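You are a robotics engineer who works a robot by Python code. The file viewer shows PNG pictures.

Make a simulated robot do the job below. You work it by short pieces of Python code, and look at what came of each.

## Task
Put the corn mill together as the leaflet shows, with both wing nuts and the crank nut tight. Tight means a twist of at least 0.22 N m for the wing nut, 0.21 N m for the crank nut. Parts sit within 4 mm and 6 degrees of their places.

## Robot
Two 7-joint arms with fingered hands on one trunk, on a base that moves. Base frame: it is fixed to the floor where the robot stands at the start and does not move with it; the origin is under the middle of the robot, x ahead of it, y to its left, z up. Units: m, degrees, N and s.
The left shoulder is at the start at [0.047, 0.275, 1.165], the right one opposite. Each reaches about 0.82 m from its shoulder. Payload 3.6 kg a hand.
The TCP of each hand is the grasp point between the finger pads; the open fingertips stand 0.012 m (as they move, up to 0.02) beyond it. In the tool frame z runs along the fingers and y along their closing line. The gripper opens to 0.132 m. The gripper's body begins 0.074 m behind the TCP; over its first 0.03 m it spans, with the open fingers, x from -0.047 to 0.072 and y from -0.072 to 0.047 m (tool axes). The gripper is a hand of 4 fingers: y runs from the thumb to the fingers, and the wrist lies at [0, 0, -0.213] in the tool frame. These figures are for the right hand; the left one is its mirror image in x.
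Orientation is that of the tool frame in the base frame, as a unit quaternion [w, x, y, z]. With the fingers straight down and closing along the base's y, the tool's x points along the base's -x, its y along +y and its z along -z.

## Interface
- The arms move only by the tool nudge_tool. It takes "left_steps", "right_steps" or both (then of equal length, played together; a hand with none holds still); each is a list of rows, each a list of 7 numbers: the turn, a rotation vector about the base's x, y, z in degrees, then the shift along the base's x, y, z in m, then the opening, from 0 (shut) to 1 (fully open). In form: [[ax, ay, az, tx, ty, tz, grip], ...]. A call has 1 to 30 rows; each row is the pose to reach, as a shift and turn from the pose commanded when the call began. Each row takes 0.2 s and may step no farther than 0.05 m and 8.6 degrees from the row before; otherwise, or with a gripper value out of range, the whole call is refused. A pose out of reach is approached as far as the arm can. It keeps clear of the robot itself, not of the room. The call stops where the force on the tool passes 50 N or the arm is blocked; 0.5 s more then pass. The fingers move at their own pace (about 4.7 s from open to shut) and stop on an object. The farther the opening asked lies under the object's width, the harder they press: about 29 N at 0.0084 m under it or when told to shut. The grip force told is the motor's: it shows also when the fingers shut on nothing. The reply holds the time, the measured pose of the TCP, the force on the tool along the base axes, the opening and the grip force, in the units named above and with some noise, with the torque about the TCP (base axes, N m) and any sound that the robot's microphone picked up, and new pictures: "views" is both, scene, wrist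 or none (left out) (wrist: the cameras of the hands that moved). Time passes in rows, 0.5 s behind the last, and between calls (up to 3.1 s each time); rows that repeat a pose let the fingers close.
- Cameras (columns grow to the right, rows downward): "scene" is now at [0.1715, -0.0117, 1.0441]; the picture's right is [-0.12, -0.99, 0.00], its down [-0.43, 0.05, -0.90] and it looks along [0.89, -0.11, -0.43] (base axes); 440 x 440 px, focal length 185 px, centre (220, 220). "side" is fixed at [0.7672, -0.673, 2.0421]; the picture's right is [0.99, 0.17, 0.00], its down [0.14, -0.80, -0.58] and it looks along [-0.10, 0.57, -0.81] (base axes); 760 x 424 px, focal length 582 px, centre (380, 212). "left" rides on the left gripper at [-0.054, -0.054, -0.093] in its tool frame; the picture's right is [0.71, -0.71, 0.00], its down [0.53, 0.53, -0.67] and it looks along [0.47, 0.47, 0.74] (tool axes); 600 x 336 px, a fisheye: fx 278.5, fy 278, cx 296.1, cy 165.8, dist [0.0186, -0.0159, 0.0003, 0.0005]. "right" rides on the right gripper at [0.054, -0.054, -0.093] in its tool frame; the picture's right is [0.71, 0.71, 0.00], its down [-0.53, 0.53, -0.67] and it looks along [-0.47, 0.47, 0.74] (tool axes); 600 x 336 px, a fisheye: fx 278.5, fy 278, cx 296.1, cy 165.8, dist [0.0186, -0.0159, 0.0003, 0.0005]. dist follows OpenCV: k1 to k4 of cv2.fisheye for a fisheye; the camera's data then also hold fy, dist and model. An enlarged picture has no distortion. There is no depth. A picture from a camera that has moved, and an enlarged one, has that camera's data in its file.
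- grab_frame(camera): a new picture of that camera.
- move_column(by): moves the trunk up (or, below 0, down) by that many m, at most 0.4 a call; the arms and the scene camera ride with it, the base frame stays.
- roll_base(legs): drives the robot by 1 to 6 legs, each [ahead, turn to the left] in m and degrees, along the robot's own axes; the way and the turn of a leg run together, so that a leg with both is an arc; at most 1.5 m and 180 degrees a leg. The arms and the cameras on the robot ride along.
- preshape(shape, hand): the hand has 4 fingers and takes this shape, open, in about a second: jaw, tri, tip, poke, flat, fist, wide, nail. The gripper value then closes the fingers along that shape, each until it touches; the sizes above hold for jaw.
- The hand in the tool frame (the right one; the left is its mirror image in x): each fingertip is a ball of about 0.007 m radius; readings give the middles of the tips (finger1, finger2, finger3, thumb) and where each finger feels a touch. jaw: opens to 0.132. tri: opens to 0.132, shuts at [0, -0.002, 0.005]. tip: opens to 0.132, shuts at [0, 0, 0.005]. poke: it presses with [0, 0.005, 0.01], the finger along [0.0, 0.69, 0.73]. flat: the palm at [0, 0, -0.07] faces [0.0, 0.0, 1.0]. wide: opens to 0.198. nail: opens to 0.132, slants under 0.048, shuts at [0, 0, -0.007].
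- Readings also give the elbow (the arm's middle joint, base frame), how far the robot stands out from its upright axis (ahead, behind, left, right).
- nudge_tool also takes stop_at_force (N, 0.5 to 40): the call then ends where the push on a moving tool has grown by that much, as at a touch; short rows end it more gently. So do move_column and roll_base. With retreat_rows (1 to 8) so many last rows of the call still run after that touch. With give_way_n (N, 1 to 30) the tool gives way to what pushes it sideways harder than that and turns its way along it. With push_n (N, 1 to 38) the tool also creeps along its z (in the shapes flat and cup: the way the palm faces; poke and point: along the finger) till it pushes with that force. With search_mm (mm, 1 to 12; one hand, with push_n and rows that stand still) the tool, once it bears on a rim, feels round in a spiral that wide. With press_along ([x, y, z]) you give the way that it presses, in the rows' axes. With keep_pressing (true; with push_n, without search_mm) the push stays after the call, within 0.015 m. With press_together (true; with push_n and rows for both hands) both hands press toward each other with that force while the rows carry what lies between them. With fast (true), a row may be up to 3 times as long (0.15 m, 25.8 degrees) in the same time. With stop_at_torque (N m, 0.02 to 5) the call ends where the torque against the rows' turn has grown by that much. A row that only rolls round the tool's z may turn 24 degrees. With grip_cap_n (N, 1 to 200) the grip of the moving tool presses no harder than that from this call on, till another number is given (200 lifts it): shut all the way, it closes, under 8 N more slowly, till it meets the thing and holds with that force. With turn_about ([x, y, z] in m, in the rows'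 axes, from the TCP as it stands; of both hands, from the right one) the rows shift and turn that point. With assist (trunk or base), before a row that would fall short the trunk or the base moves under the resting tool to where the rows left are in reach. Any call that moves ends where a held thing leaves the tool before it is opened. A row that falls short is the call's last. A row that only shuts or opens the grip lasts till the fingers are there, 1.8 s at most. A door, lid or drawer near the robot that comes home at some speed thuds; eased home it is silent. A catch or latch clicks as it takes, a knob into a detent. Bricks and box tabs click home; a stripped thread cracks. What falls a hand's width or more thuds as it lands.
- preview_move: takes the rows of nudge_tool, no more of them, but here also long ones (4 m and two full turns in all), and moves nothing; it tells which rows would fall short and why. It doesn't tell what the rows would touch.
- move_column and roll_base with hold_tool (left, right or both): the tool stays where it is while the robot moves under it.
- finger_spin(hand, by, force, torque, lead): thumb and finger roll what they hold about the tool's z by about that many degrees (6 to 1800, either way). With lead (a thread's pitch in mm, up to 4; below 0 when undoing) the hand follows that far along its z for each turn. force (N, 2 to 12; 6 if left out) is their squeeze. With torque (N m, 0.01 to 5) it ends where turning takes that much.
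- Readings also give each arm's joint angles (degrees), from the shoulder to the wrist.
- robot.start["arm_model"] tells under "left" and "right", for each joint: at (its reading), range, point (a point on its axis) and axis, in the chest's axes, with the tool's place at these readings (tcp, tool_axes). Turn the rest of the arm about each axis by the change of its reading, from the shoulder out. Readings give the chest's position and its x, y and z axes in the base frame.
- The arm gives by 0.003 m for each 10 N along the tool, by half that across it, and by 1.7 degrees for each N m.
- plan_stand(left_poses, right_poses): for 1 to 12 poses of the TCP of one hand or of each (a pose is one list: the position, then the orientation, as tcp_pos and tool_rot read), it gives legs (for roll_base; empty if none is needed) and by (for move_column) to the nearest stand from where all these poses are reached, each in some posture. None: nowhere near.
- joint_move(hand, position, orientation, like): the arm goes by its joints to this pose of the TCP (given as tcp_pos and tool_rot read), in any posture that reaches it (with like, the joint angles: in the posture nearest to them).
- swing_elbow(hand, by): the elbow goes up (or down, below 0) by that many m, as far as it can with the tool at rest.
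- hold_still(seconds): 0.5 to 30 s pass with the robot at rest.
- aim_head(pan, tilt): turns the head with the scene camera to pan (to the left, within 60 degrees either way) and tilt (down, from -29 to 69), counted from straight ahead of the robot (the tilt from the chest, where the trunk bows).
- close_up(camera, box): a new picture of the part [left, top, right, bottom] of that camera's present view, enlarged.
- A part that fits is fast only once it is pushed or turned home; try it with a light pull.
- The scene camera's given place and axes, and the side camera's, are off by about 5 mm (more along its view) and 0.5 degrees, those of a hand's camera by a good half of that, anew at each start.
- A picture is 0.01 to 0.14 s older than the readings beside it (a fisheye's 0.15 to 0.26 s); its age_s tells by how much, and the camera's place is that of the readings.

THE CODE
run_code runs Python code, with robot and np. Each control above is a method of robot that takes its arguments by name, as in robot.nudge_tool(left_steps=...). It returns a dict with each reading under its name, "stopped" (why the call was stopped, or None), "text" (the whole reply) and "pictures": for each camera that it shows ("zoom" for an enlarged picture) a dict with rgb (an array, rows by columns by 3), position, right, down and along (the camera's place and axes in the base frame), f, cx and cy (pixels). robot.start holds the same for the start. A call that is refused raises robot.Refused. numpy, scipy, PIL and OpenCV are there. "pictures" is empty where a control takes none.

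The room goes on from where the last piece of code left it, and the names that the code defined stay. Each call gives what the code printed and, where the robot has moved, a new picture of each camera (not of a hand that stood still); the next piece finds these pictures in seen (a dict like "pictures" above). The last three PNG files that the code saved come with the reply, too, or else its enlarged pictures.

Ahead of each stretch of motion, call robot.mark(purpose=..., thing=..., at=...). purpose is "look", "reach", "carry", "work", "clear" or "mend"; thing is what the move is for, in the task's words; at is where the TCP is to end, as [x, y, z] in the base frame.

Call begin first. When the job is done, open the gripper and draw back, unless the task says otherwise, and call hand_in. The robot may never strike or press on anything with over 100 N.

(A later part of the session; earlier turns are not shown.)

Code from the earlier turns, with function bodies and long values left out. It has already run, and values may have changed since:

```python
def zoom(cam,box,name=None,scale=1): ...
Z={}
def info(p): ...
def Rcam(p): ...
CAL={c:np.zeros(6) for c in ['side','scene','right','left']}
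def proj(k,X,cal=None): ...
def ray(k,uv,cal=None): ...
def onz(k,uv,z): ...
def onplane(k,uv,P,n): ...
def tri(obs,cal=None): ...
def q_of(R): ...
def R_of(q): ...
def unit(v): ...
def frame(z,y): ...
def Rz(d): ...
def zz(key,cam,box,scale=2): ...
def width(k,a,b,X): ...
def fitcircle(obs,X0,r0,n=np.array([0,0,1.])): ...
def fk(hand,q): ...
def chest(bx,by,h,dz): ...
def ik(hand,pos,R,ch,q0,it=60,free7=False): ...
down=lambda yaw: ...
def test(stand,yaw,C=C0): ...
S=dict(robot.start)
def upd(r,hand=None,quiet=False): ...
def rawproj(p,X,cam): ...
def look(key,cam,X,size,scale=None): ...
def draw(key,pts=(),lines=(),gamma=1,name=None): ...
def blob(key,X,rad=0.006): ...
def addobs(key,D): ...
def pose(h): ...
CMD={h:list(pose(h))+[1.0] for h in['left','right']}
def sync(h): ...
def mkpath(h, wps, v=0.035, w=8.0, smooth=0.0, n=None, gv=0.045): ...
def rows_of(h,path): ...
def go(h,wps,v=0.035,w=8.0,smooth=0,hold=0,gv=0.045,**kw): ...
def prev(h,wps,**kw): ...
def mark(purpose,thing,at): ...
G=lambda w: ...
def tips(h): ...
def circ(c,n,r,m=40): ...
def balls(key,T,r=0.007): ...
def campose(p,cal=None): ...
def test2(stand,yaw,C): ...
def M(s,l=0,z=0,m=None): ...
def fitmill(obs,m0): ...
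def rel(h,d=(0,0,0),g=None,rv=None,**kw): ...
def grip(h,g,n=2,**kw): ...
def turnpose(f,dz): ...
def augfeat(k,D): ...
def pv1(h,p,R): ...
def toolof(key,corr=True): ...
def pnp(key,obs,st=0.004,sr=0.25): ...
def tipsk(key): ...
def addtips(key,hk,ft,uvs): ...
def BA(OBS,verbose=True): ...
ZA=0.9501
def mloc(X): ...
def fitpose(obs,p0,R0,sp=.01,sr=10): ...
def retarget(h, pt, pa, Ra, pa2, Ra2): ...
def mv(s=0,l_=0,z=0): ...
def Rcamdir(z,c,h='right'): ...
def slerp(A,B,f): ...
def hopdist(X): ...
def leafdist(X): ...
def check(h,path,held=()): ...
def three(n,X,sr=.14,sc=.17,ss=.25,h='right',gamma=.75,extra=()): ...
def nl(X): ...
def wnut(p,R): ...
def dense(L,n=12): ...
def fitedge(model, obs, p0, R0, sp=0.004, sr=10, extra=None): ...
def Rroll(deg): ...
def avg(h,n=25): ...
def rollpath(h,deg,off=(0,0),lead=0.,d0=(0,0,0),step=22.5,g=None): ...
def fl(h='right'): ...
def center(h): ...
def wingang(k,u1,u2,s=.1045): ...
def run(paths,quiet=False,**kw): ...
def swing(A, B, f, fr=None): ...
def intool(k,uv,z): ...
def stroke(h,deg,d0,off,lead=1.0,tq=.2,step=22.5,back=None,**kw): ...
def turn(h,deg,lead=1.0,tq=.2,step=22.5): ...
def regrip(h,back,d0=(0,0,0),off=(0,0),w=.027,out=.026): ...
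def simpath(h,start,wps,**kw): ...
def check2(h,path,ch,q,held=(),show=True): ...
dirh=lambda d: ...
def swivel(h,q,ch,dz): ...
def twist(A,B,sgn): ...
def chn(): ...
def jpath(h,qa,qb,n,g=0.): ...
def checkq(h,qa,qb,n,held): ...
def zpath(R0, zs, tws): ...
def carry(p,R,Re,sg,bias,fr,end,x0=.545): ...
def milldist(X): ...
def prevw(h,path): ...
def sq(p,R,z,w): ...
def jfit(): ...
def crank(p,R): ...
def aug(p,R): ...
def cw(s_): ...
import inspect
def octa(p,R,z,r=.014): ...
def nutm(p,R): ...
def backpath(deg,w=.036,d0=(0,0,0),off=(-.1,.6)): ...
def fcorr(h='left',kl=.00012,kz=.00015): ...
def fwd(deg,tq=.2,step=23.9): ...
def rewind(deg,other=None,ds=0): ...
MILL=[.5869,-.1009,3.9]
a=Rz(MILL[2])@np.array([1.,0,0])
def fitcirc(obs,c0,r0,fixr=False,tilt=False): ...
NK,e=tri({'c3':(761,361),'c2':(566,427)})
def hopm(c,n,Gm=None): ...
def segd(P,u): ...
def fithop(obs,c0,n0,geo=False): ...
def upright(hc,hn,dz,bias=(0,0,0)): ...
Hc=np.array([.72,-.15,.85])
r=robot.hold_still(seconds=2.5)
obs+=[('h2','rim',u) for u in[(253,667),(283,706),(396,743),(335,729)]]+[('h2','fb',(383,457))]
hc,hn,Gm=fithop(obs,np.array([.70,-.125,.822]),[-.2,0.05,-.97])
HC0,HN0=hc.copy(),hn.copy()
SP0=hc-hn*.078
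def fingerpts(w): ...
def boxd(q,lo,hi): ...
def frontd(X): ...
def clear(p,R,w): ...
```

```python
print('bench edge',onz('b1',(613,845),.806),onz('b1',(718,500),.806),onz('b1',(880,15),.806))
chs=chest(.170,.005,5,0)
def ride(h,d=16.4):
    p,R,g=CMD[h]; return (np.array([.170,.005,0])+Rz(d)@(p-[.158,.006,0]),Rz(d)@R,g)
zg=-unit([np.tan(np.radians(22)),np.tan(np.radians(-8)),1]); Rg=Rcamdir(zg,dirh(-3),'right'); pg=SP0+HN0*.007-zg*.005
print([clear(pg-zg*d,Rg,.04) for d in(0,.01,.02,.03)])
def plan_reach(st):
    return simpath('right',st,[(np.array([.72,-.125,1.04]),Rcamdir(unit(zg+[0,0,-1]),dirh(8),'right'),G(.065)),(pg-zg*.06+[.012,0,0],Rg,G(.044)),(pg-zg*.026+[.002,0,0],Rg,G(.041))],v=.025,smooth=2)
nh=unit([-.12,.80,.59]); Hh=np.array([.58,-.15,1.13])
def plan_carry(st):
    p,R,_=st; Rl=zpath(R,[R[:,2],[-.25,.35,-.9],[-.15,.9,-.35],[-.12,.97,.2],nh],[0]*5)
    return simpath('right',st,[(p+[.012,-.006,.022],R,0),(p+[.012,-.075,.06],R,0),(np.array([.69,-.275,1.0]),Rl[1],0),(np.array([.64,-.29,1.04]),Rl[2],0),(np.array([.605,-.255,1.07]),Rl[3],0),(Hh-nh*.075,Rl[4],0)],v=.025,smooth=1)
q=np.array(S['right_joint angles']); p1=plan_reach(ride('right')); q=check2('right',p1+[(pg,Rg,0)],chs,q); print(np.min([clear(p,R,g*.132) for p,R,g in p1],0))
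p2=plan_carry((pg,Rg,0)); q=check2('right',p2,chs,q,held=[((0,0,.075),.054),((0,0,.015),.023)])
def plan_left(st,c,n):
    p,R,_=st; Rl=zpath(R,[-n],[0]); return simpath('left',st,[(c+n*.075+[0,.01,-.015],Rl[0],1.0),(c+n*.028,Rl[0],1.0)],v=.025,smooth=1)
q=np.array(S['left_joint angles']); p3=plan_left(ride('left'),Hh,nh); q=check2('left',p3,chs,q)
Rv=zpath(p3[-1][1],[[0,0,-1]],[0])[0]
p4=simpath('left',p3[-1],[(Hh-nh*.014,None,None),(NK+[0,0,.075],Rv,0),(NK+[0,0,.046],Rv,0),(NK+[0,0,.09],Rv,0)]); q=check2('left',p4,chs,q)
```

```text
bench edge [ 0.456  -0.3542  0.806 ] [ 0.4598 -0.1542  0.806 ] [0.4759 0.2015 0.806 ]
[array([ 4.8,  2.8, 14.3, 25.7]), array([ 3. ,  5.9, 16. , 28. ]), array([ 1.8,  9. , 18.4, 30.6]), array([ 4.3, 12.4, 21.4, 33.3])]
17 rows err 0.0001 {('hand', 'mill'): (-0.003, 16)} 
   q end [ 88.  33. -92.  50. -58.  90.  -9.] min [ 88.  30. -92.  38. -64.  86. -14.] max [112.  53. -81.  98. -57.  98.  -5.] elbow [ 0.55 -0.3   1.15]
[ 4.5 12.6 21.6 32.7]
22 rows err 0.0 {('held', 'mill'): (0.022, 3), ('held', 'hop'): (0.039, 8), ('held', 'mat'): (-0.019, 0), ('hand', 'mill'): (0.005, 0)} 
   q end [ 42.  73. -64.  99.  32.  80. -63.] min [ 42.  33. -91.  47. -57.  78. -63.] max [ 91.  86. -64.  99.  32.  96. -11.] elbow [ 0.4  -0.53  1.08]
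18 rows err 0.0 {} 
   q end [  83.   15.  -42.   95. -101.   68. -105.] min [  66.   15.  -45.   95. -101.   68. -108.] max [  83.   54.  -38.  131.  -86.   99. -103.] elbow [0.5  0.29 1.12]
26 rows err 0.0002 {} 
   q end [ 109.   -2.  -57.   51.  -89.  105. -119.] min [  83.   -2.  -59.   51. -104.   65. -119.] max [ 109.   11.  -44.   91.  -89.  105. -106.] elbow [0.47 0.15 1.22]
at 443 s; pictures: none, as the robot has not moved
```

```python
mark('mend','hopper',pg)
r=robot.roll_base(legs=[[.012,16.4]]); upd(r,None); sync('left'); sync('right'); print(S['robot x, y, heading'])
r=robot.aim_head(pan=-28,tilt=12); upd(r,None,quiet=True)
k=look('c2','scene',M(0,0,-.03),.3)
k=look('c3','side',CMD['right'][0],.3)
T=np.array([CMD['right'][0]+CMD['right'][1]@np.array(t) for t in S['right_fingertips']])
draw('c3',lines=balls('c3',T,.0075)); draw('c2',lines=[circ(NK,[0,0,1],.016),circ(M(-.052),a,.021),[M(-.055,-.064,-.128),M(-.055,.064,-.128),M(.091,.064,-.128)]])
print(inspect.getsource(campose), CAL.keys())
```

```text
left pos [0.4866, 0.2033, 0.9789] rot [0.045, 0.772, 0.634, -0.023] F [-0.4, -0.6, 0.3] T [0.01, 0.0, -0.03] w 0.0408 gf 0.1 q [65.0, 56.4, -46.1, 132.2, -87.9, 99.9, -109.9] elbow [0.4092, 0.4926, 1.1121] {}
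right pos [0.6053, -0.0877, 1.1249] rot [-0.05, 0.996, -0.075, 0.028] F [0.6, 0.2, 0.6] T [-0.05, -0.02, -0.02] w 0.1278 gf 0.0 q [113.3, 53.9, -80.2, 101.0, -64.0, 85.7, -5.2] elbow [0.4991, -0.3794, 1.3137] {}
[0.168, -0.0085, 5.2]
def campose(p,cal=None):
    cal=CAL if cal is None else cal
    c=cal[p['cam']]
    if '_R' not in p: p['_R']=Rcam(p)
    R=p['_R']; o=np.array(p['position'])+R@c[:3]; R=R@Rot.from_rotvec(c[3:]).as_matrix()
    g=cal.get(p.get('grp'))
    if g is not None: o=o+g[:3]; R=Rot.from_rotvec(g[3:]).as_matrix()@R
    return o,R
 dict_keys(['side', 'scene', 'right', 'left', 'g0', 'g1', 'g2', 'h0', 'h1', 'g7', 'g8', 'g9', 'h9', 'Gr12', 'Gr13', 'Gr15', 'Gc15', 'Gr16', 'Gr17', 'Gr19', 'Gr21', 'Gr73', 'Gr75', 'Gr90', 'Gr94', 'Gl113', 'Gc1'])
at 446 s; pictures: scene, right, left, side, c3.png, c2.png
```

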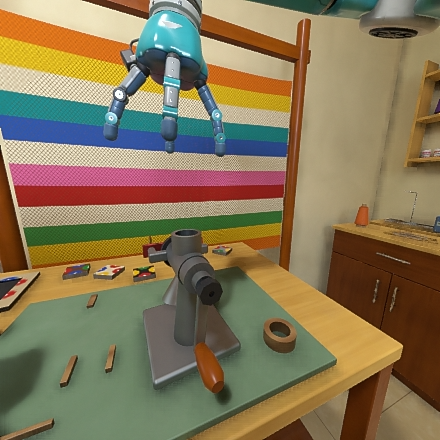

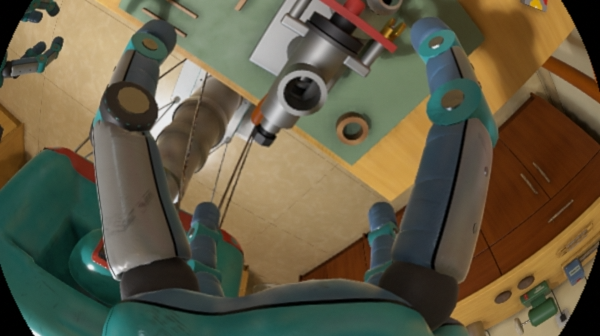

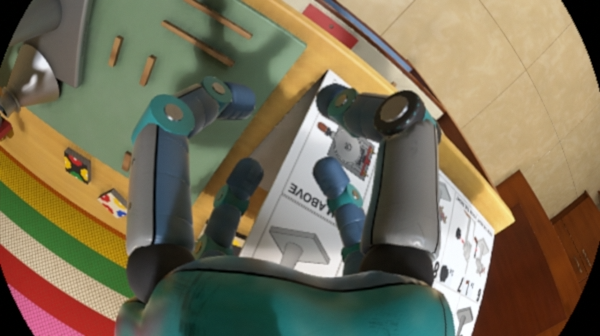

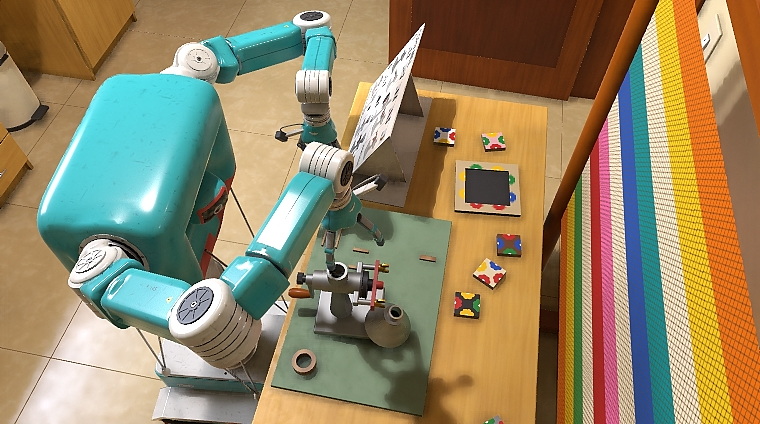

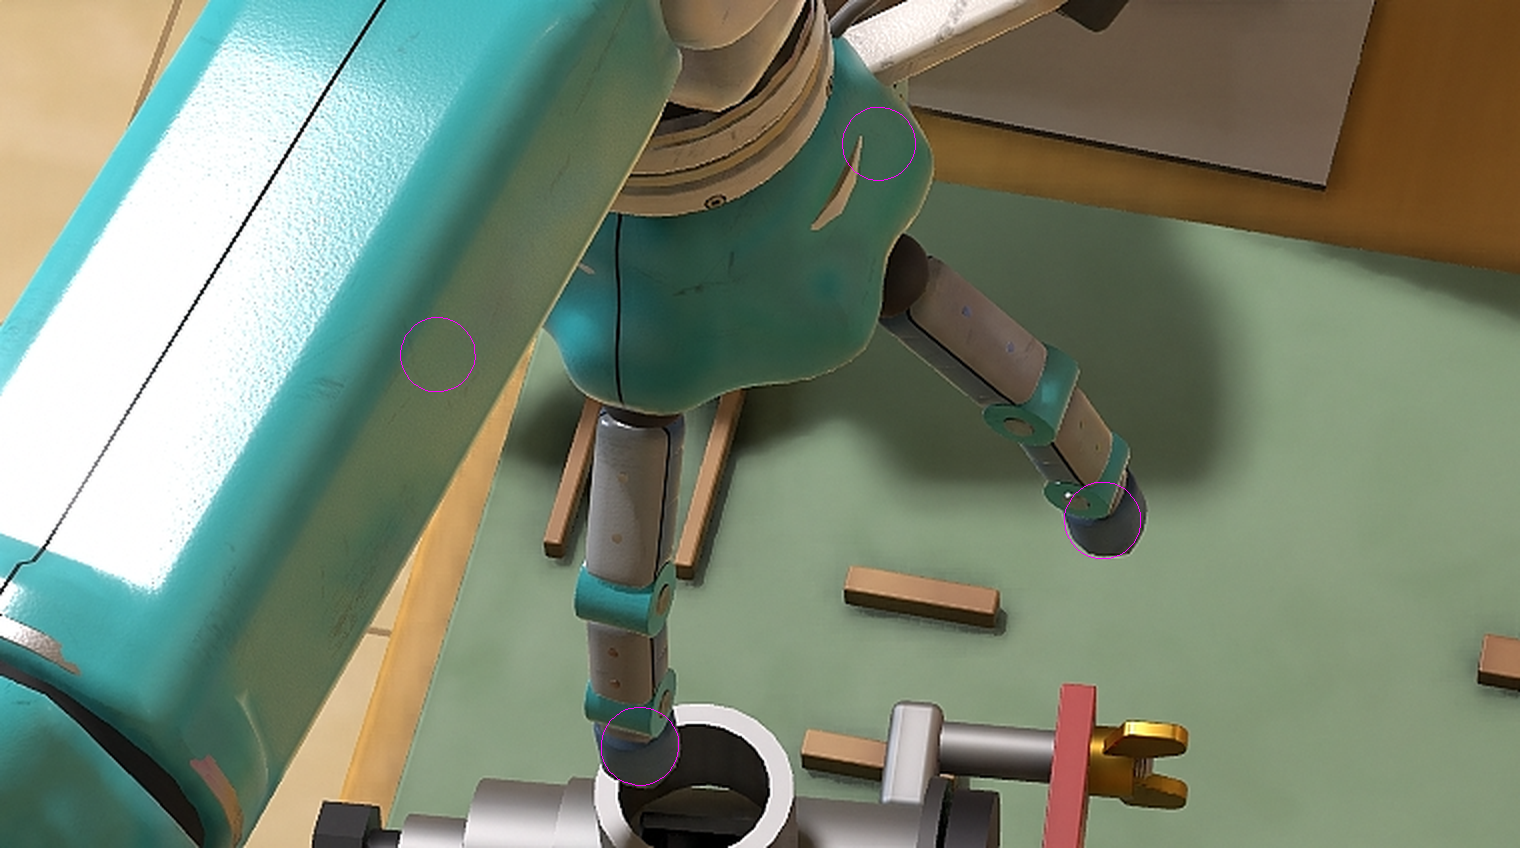

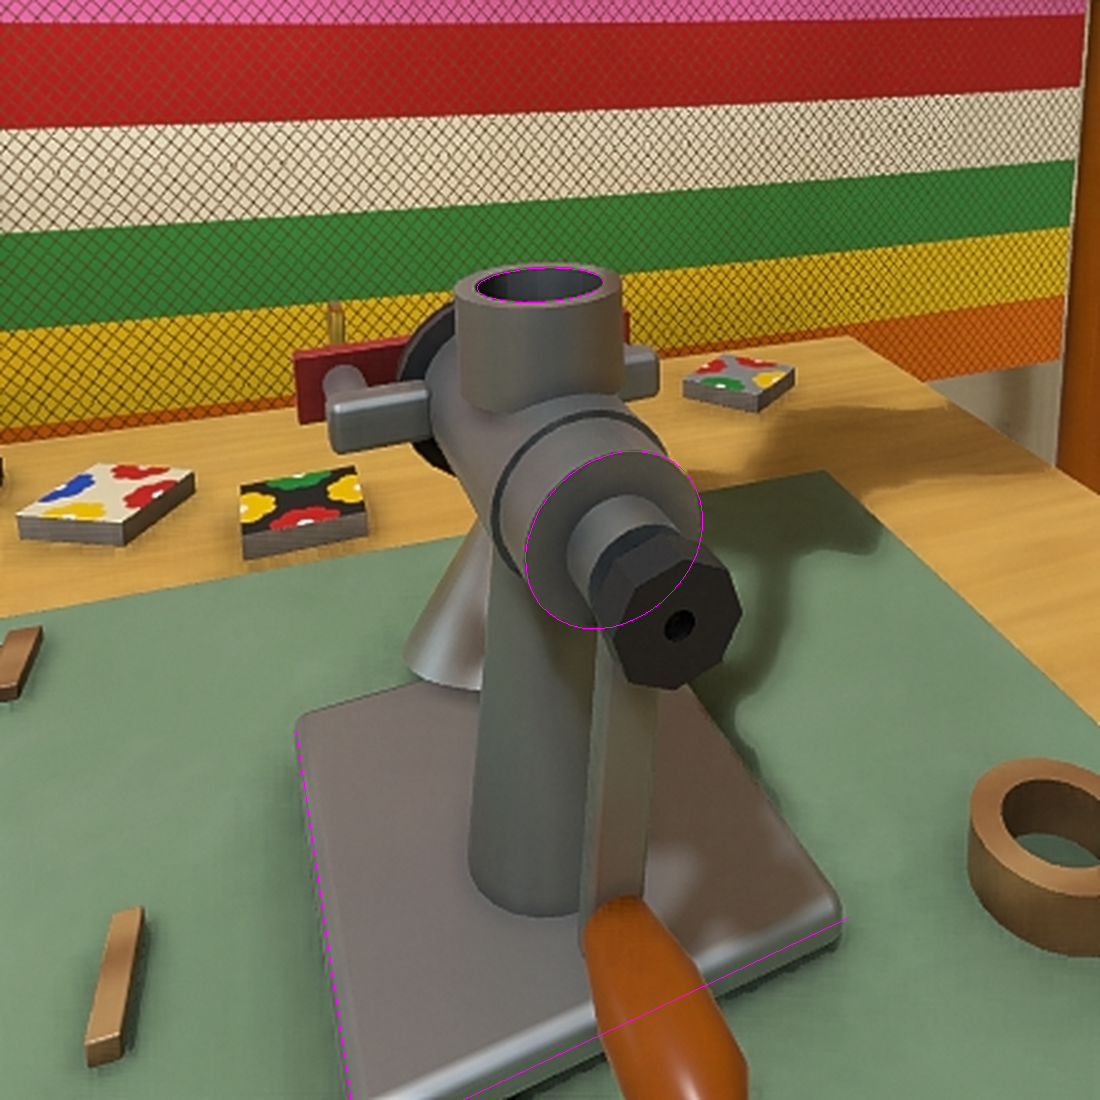

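```python
p1=mkpath('right',[(np.array([.72,-.125,1.04]),Rcamdir(unit(zg+[0,0,-1]),dirh(8),'right'),G(.075)),(pg-zg*.075+[.012,0,0],Rg,G(.05)),(pg-zg*.04+[.006,0,0],Rg,G(.041))],v=.02,smooth=2,gv=.04)
check2('right',p1,chn(),np.array(S['right_joint angles'])); print(np.min([clear(p,R,g*.132+.008) for p,R,g in p1],0))
if prevw('right',p1+[(pg,Rg,.3)]):
    mark('mend','hopper',pg); r=run({'right':p1})
k=look('c3','side',SP0+[0,0,.02],.22)
k=look('c2','scene',SP0+[0,0,.06],.2)
k=look('c1','right',SP0,.13)
```

```text
17 rows err 0.0001 {('hand', 'mill'): (0.019, 16)} 
   q end [ 91.  27. -91.  36. -57.  97. -14.] min [ 91.  23. -91.  24. -64.  86. -19.] max [112.  53. -81.  99. -57. 103.  -5.] elbow [ 0.55 -0.28  1.16]
[12.1 19.4 29.1 36.7]
    every row is in reach
right joints allow a turn about the tool's z of: [190.0, -160.0]
right pos [0.7382, -0.1299, 0.9317] rot [0.014, 0.899, -0.39, -0.199] F [-0.2, 0.5, 0.3] T [-0.01, -0.03, -0.01] w 0.0398 gf 0.0 q [90.6, 26.8, -89.0, 35.2, -58.4, 97.3, -13.4] elbow [0.5535, -0.2753, 1.161] {"right joints allow a turn about the tool's z of": [190.0, -160.0]}
at 450 s; pictures: scene, right, side, c3.png, c2.png, c1.png
```

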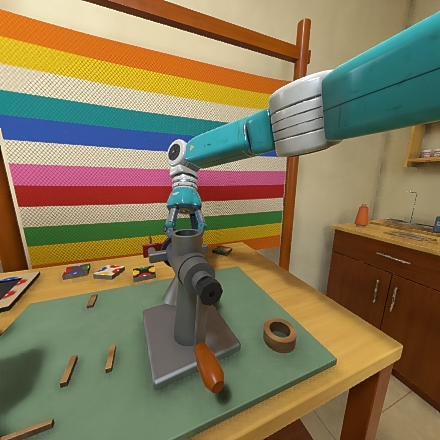

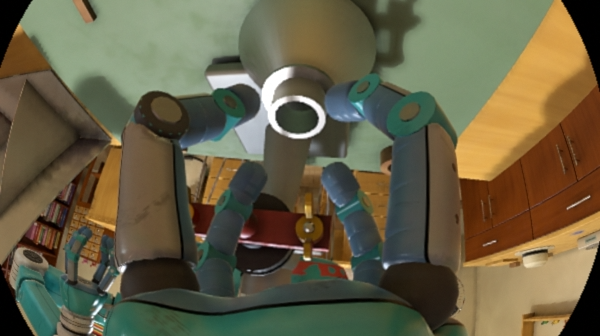

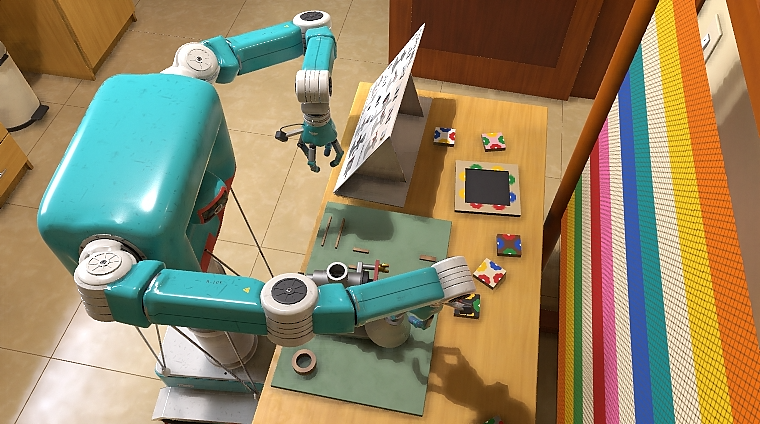

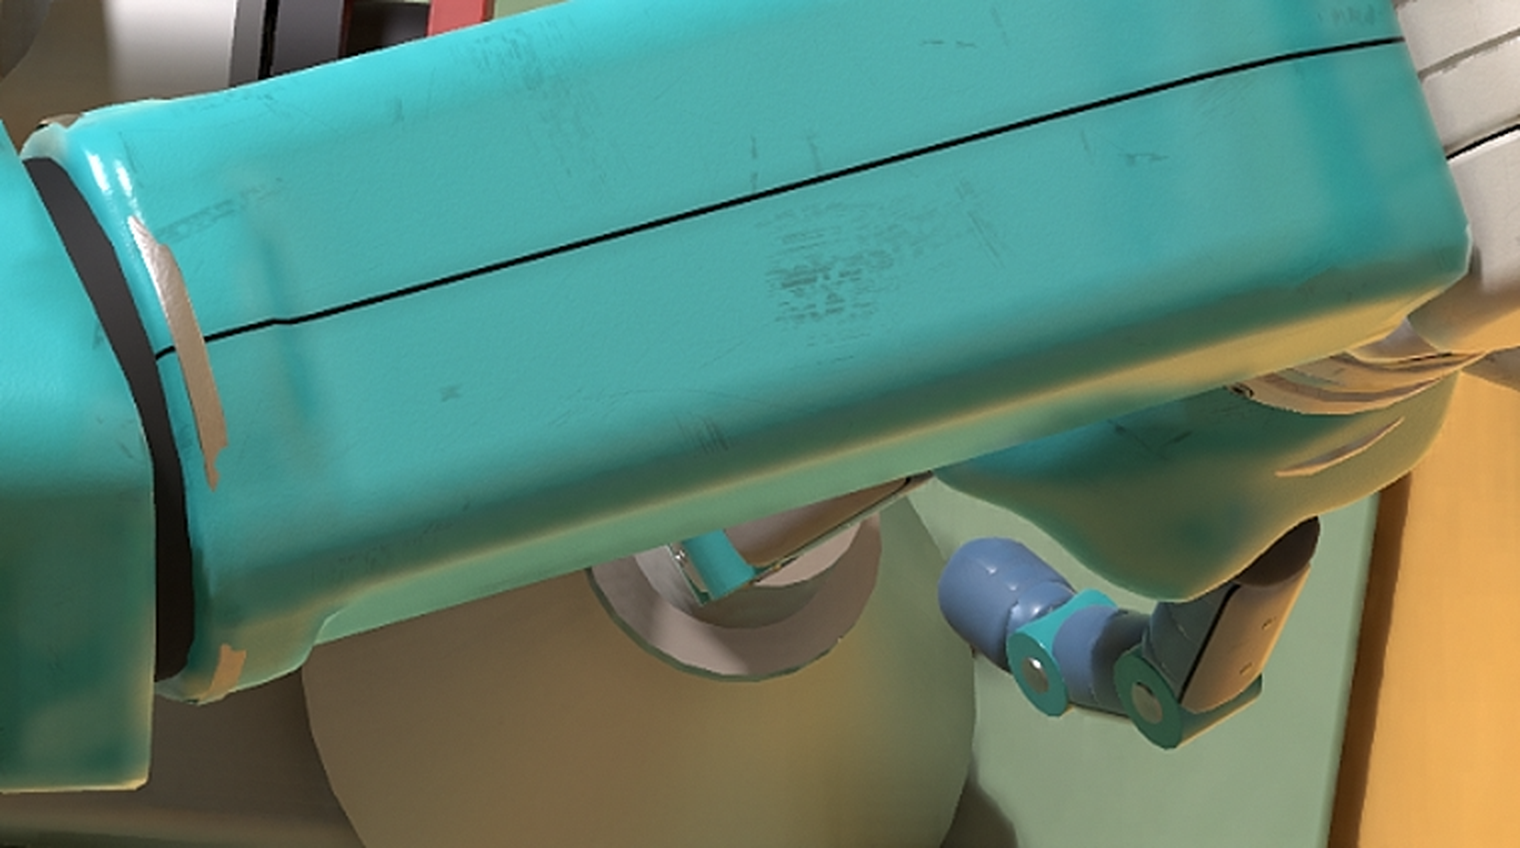

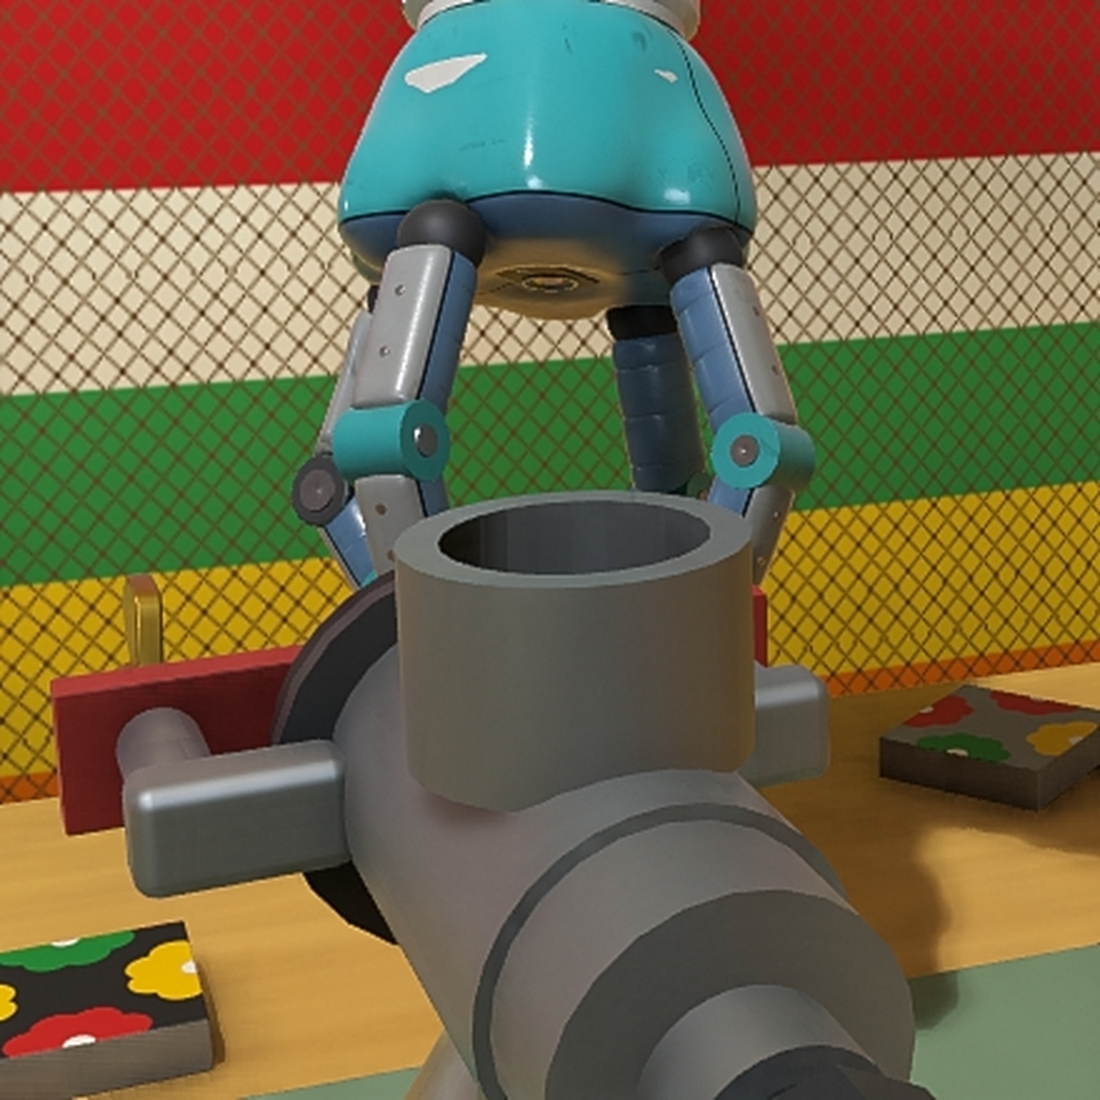

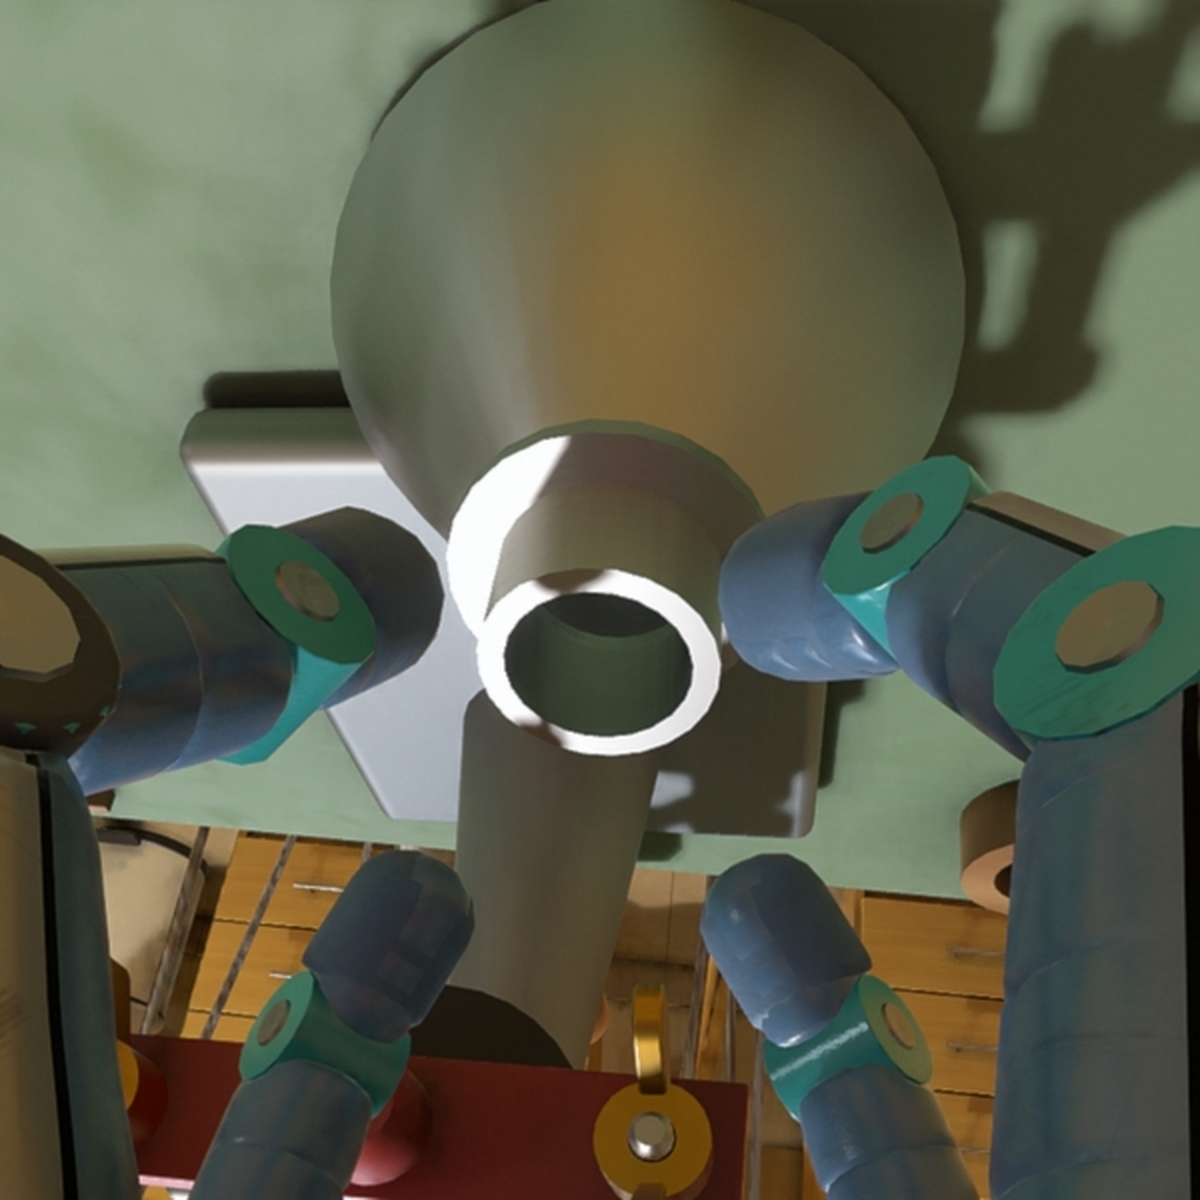

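```python
k=look('c1','right',SP0,.13)
obs=[('c1','rim',u) for u in[(330,290),(967,300),(372,138),(930,457),(880,82)]]+[('c1','sp',u) for u in[(477,660),(721,665),(600,568),(600,755)]]+[('c1','fb',(447,560)),('c1','fb',(600,433)),('c1','ft',(600,419))]
hc,hn,Gm=fithop(obs,HC0,HN0); pt,Rt_=toolof('c1'); print((hc-HC0)*1000,hn,HN0,(hc-hn*.078-SP0)*1000,'tcp',pt,CMD['right'][0])
TRUE=pt-(hc-hn*.078-SP0); print('true-cmd',(TRUE-CMD['right'][0])*1000)
draw('c1',lines=list(hopm(hc,hn).values())+balls('c1',tipsk('c1'),.0075))
draw('c3',lines=balls('c3',[TRUE+Rt_@np.array(t) for t in S['right_fingertips']],.0075))
```

```text
res [0.1 0.3 0.  0.4 0.1 0.1 0.1 0.1 0.1 0.2 0.2 0. ] handcam off [-0.1184  0.0131 -0.057 ]
[-1.3626 -0.3683  2.7776] [-0.2197  0.0316 -0.9751] [-0.2181  0.0306 -0.9755] [-1.2366 -0.4471  2.7469] tcp [ 0.7367 -0.1284  0.9319] [ 0.7371 -0.1302  0.9312]
true-cmd [ 0.8089  2.2216 -1.9701]
at 450 s; pictures: c1.png, c3.png
```

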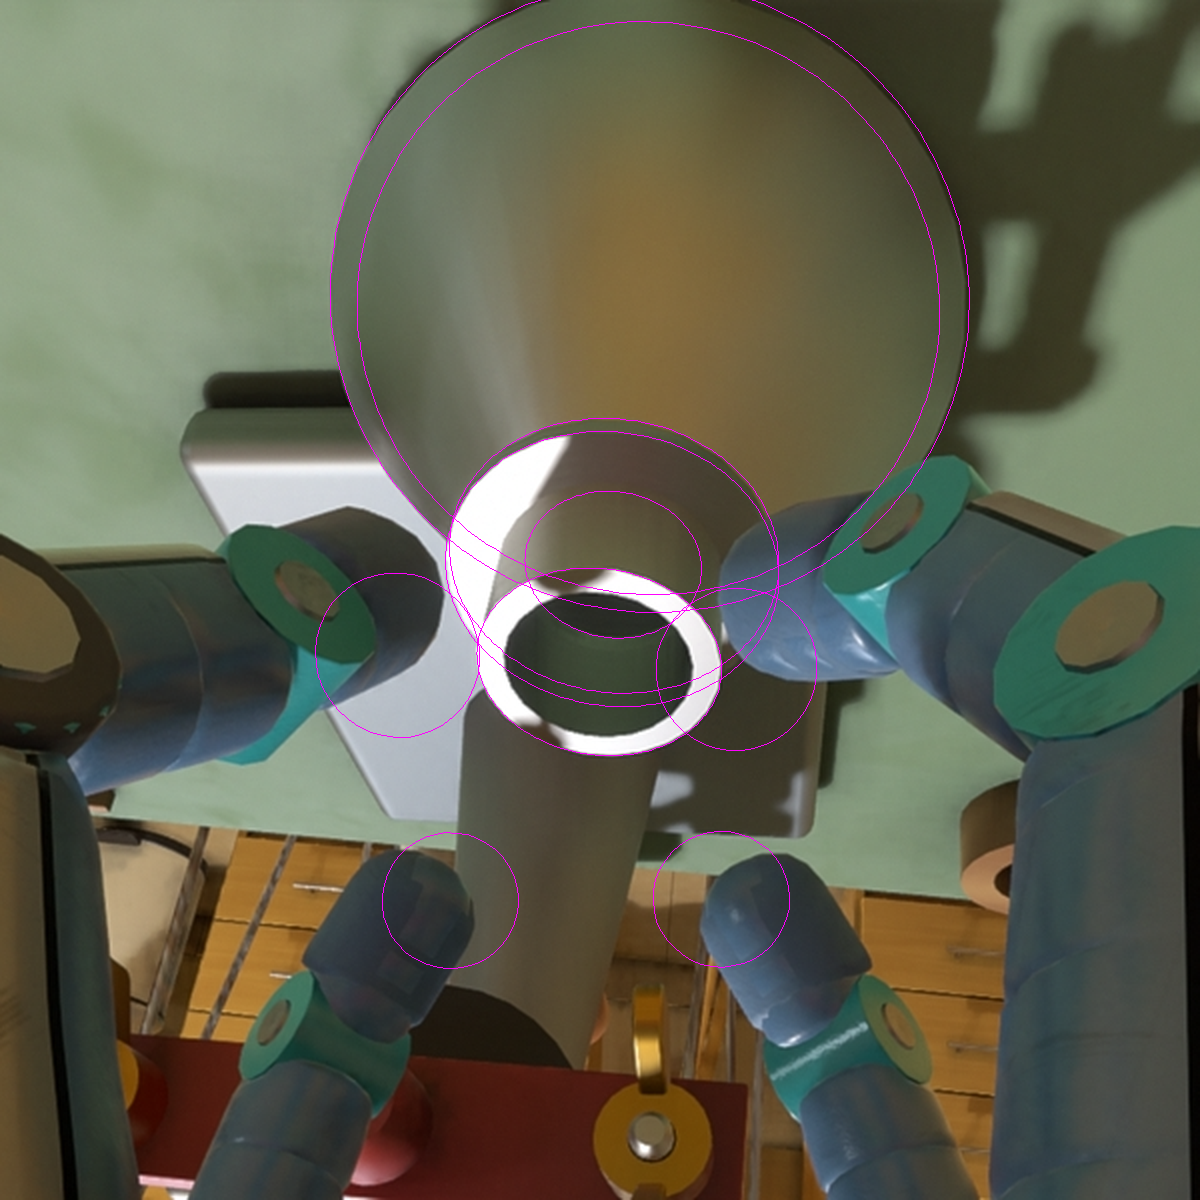

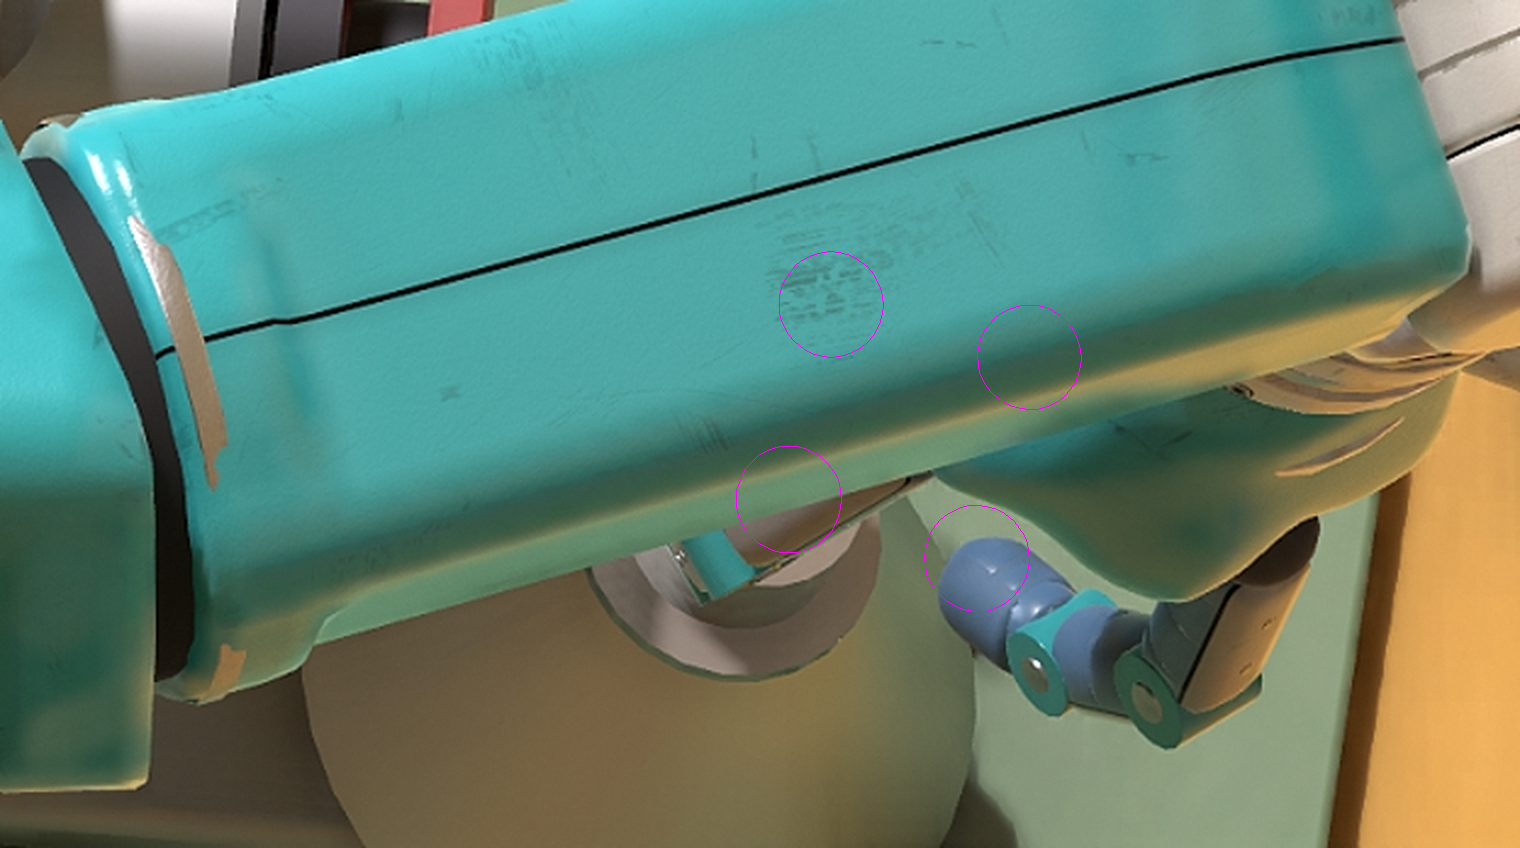

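```python
print(S['right_fingertips'],S['right_width'])
r=robot.grab_frame(camera='right'); print(r['text'][:600]); print(r['pictures']['right'].get('age_s'),Z['c3'].get('age_s'))
```

```text
[[0.0203, 0.0002, 0.0029], [-0.0001, 0.0216, 0.003], [-0.0212, 0.0005, 0.0027], [-0.0007, -0.0232, 0.0026]] 0.0398
taken
0.216 0.081
at 450 s; pictures: none, as the robot has not moved
```

```python
OFFR=np.array([.0005,.0015,-.001])
r=go('right',[(pg-OFFR-zg*.022+[.002,0,0],Rg,G(.043))],v=.007); print(S['right_fingertips'])
k=look('c1','right',SP0,.13)
draw('c1',lines=balls('c1',tipsk('c1'),.0075))
```

```text
right joints allow a turn about the tool's z of: [190.0, -160.0]
right pos [0.7264, -0.129, 0.9149] rot [0.014, 0.899, -0.39, -0.199] F [-0.8, 0.0, -1.4] T [-0.03, -0.02, -0.01] w 0.0428 gf 0.1 q [89.0, 29.8, -89.1, 42.9, -58.7, 93.8, -10.1] elbow [0.5546, -0.2936, 1.1544] {"right joints allow a turn about the tool's z of": [190.0, -160.0]}
[[0.0273, 0.0004, 0.0058], [0.0002, 0.0279, 0.0051], [-0.028, 0.0004, 0.0044], [-0.0007, -0.0281, 0.0049]]
at 451 s; pictures: scene, right, side, c1.png
```

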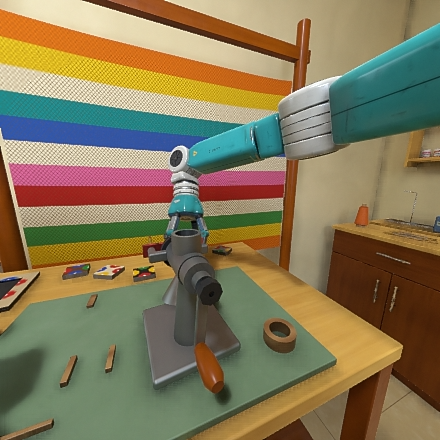

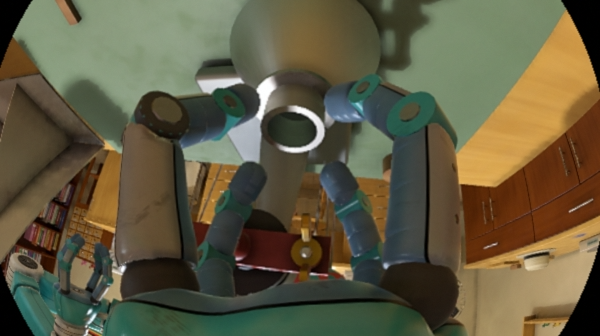

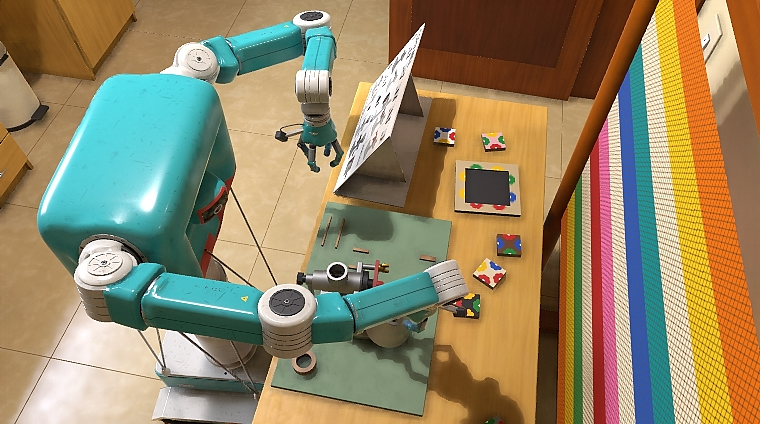

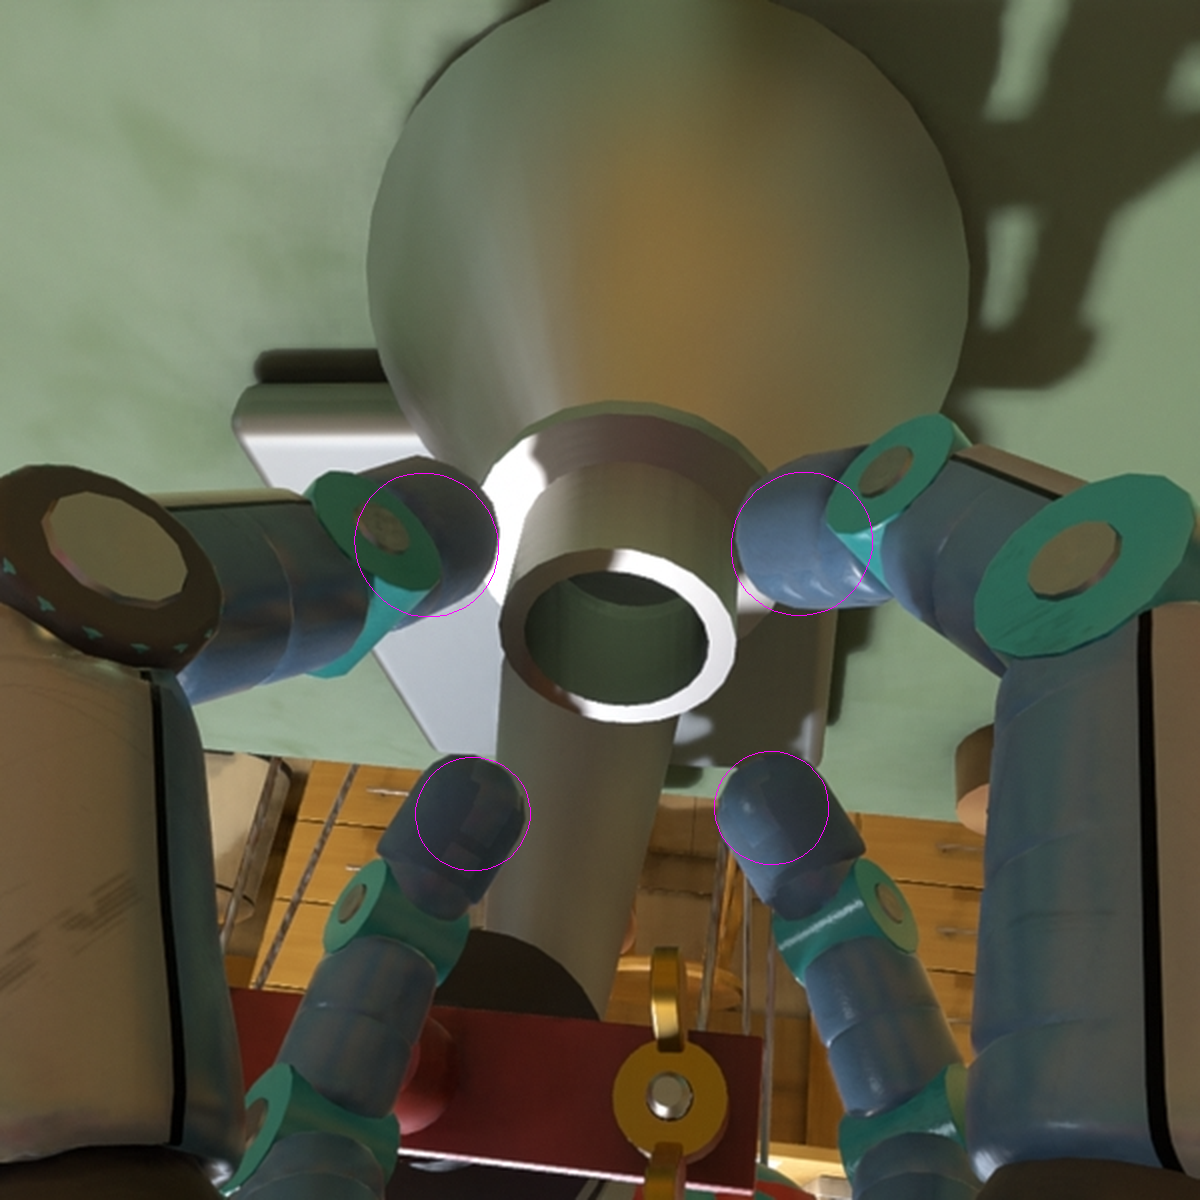

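```python
obs=[('c1','rim',u) for u in[(367,265),(970,275),(408,120),(945,414),(880,62)]]+[('c1','sp',u) for u in[(499,632),(737,640),(618,549),(620,723)]]+[('c1','fb',(620,414)),('c1','ft',(620,400))]
hc,hn,Gm=fithop(obs,HC0,HN0); pt,Rt_=toolof('c1'); d=(hc-hn*(.078-.0075))-Rt_[:,2]*.005-pt; print('move',d*1000,'planned',(pg-OFFR-CMD['right'][0])*1000)
d=.6*d+.4*(pg-OFFR-CMD['right'][0]); p,R,g=CMD['right']
r=go('right',[(p+d,R,g)],v=.005,stop_at_force=4); fl('right')
if not r['stopped']:
    r=grip('right',0,2,grip_cap_n=200); fl('right')
k=look('c1','right',SP0,.13)
k=look('c3','side',SP0+[0,0,-.03],.3)
```

```text
res [0.1 0.7 0.  0.6 0.1 0.  0.  0.  0.1 0.1 0. ] handcam off [-0.1862  0.0205 -0.0896]
move [ -9.9109   2.5891 -19.1449] planned [-10.1723   2.8427 -20.227 ]
right joints allow a turn about the tool's z of: [190.0, -160.0]
right pos [0.7164, -0.1265, 0.8965] rot [0.015, 0.899, -0.388, -0.201] F [0.1, 0.2, 0.2] T [0.02, 0.0, -0.01] w 0.0424 gf 0.1 q [87.4, 31.1, -89.3, 48.0, -59.3, 90.6, -7.7] elbow [0.5549, -0.3022, 1.1516] {"right joints allow a turn about the tool's z of": [190.0, -160.0]}
F(s,l,z) [0.1 0.2 0.2] T [ 0.02 -0.   -0.01] tips [[0.0273, 0.0004, 0.0058], [0.0002, 0.0279, 0.0051], [-0.028, 0.0004, 0.0044], [-0.0007, -0.0281, 0.0049]]
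right joints allow a turn about the tool's z of: [190.0, -160.0]
right pos [0.7156, -0.1253, 0.8979] rot [0.016, 0.9, -0.389, -0.196] F [0.7, -1.4, 3.2] T [-0.12, -0.13, -0.01] w 0.0291 gf 29.2 q [87.6, 31.2, -89.4, 48.3, -59.4, 90.4, -7.4] elbow [0.5533, -0.3034, 1.1544] {'right_mean force': [0.83, -0.79, 1.18], 'right_touch': [[0.0234, 0.0027, 0.0135], [-0.0013, 0.014, 0.0038], [-0.0166, -0.0012, 0.0041], [0.0007, -0.0158, 0.0046]], "right joints allow a turn about the tool's z of": [190.0, -160.0]}
tips [[0.0232, 0.0003, 0.006], [0.0011, 0.0174, 0.0034], [-0.0192, 0.0002, 0.004], [0.0002, -0.0191, 0.0031]]
F(s,l,z) [ 0.6 -1.4  3.2] T [-0.13 -0.12 -0.01] tips [[0.0232, 0.0003, 0.006], [0.0011, 0.0174, 0.0034], [-0.0192, 0.0002, 0.004], [0.0002, -0.0191, 0.0031]]
at 454 s; pictures: scene, right, side, c1.png, c3.png
```

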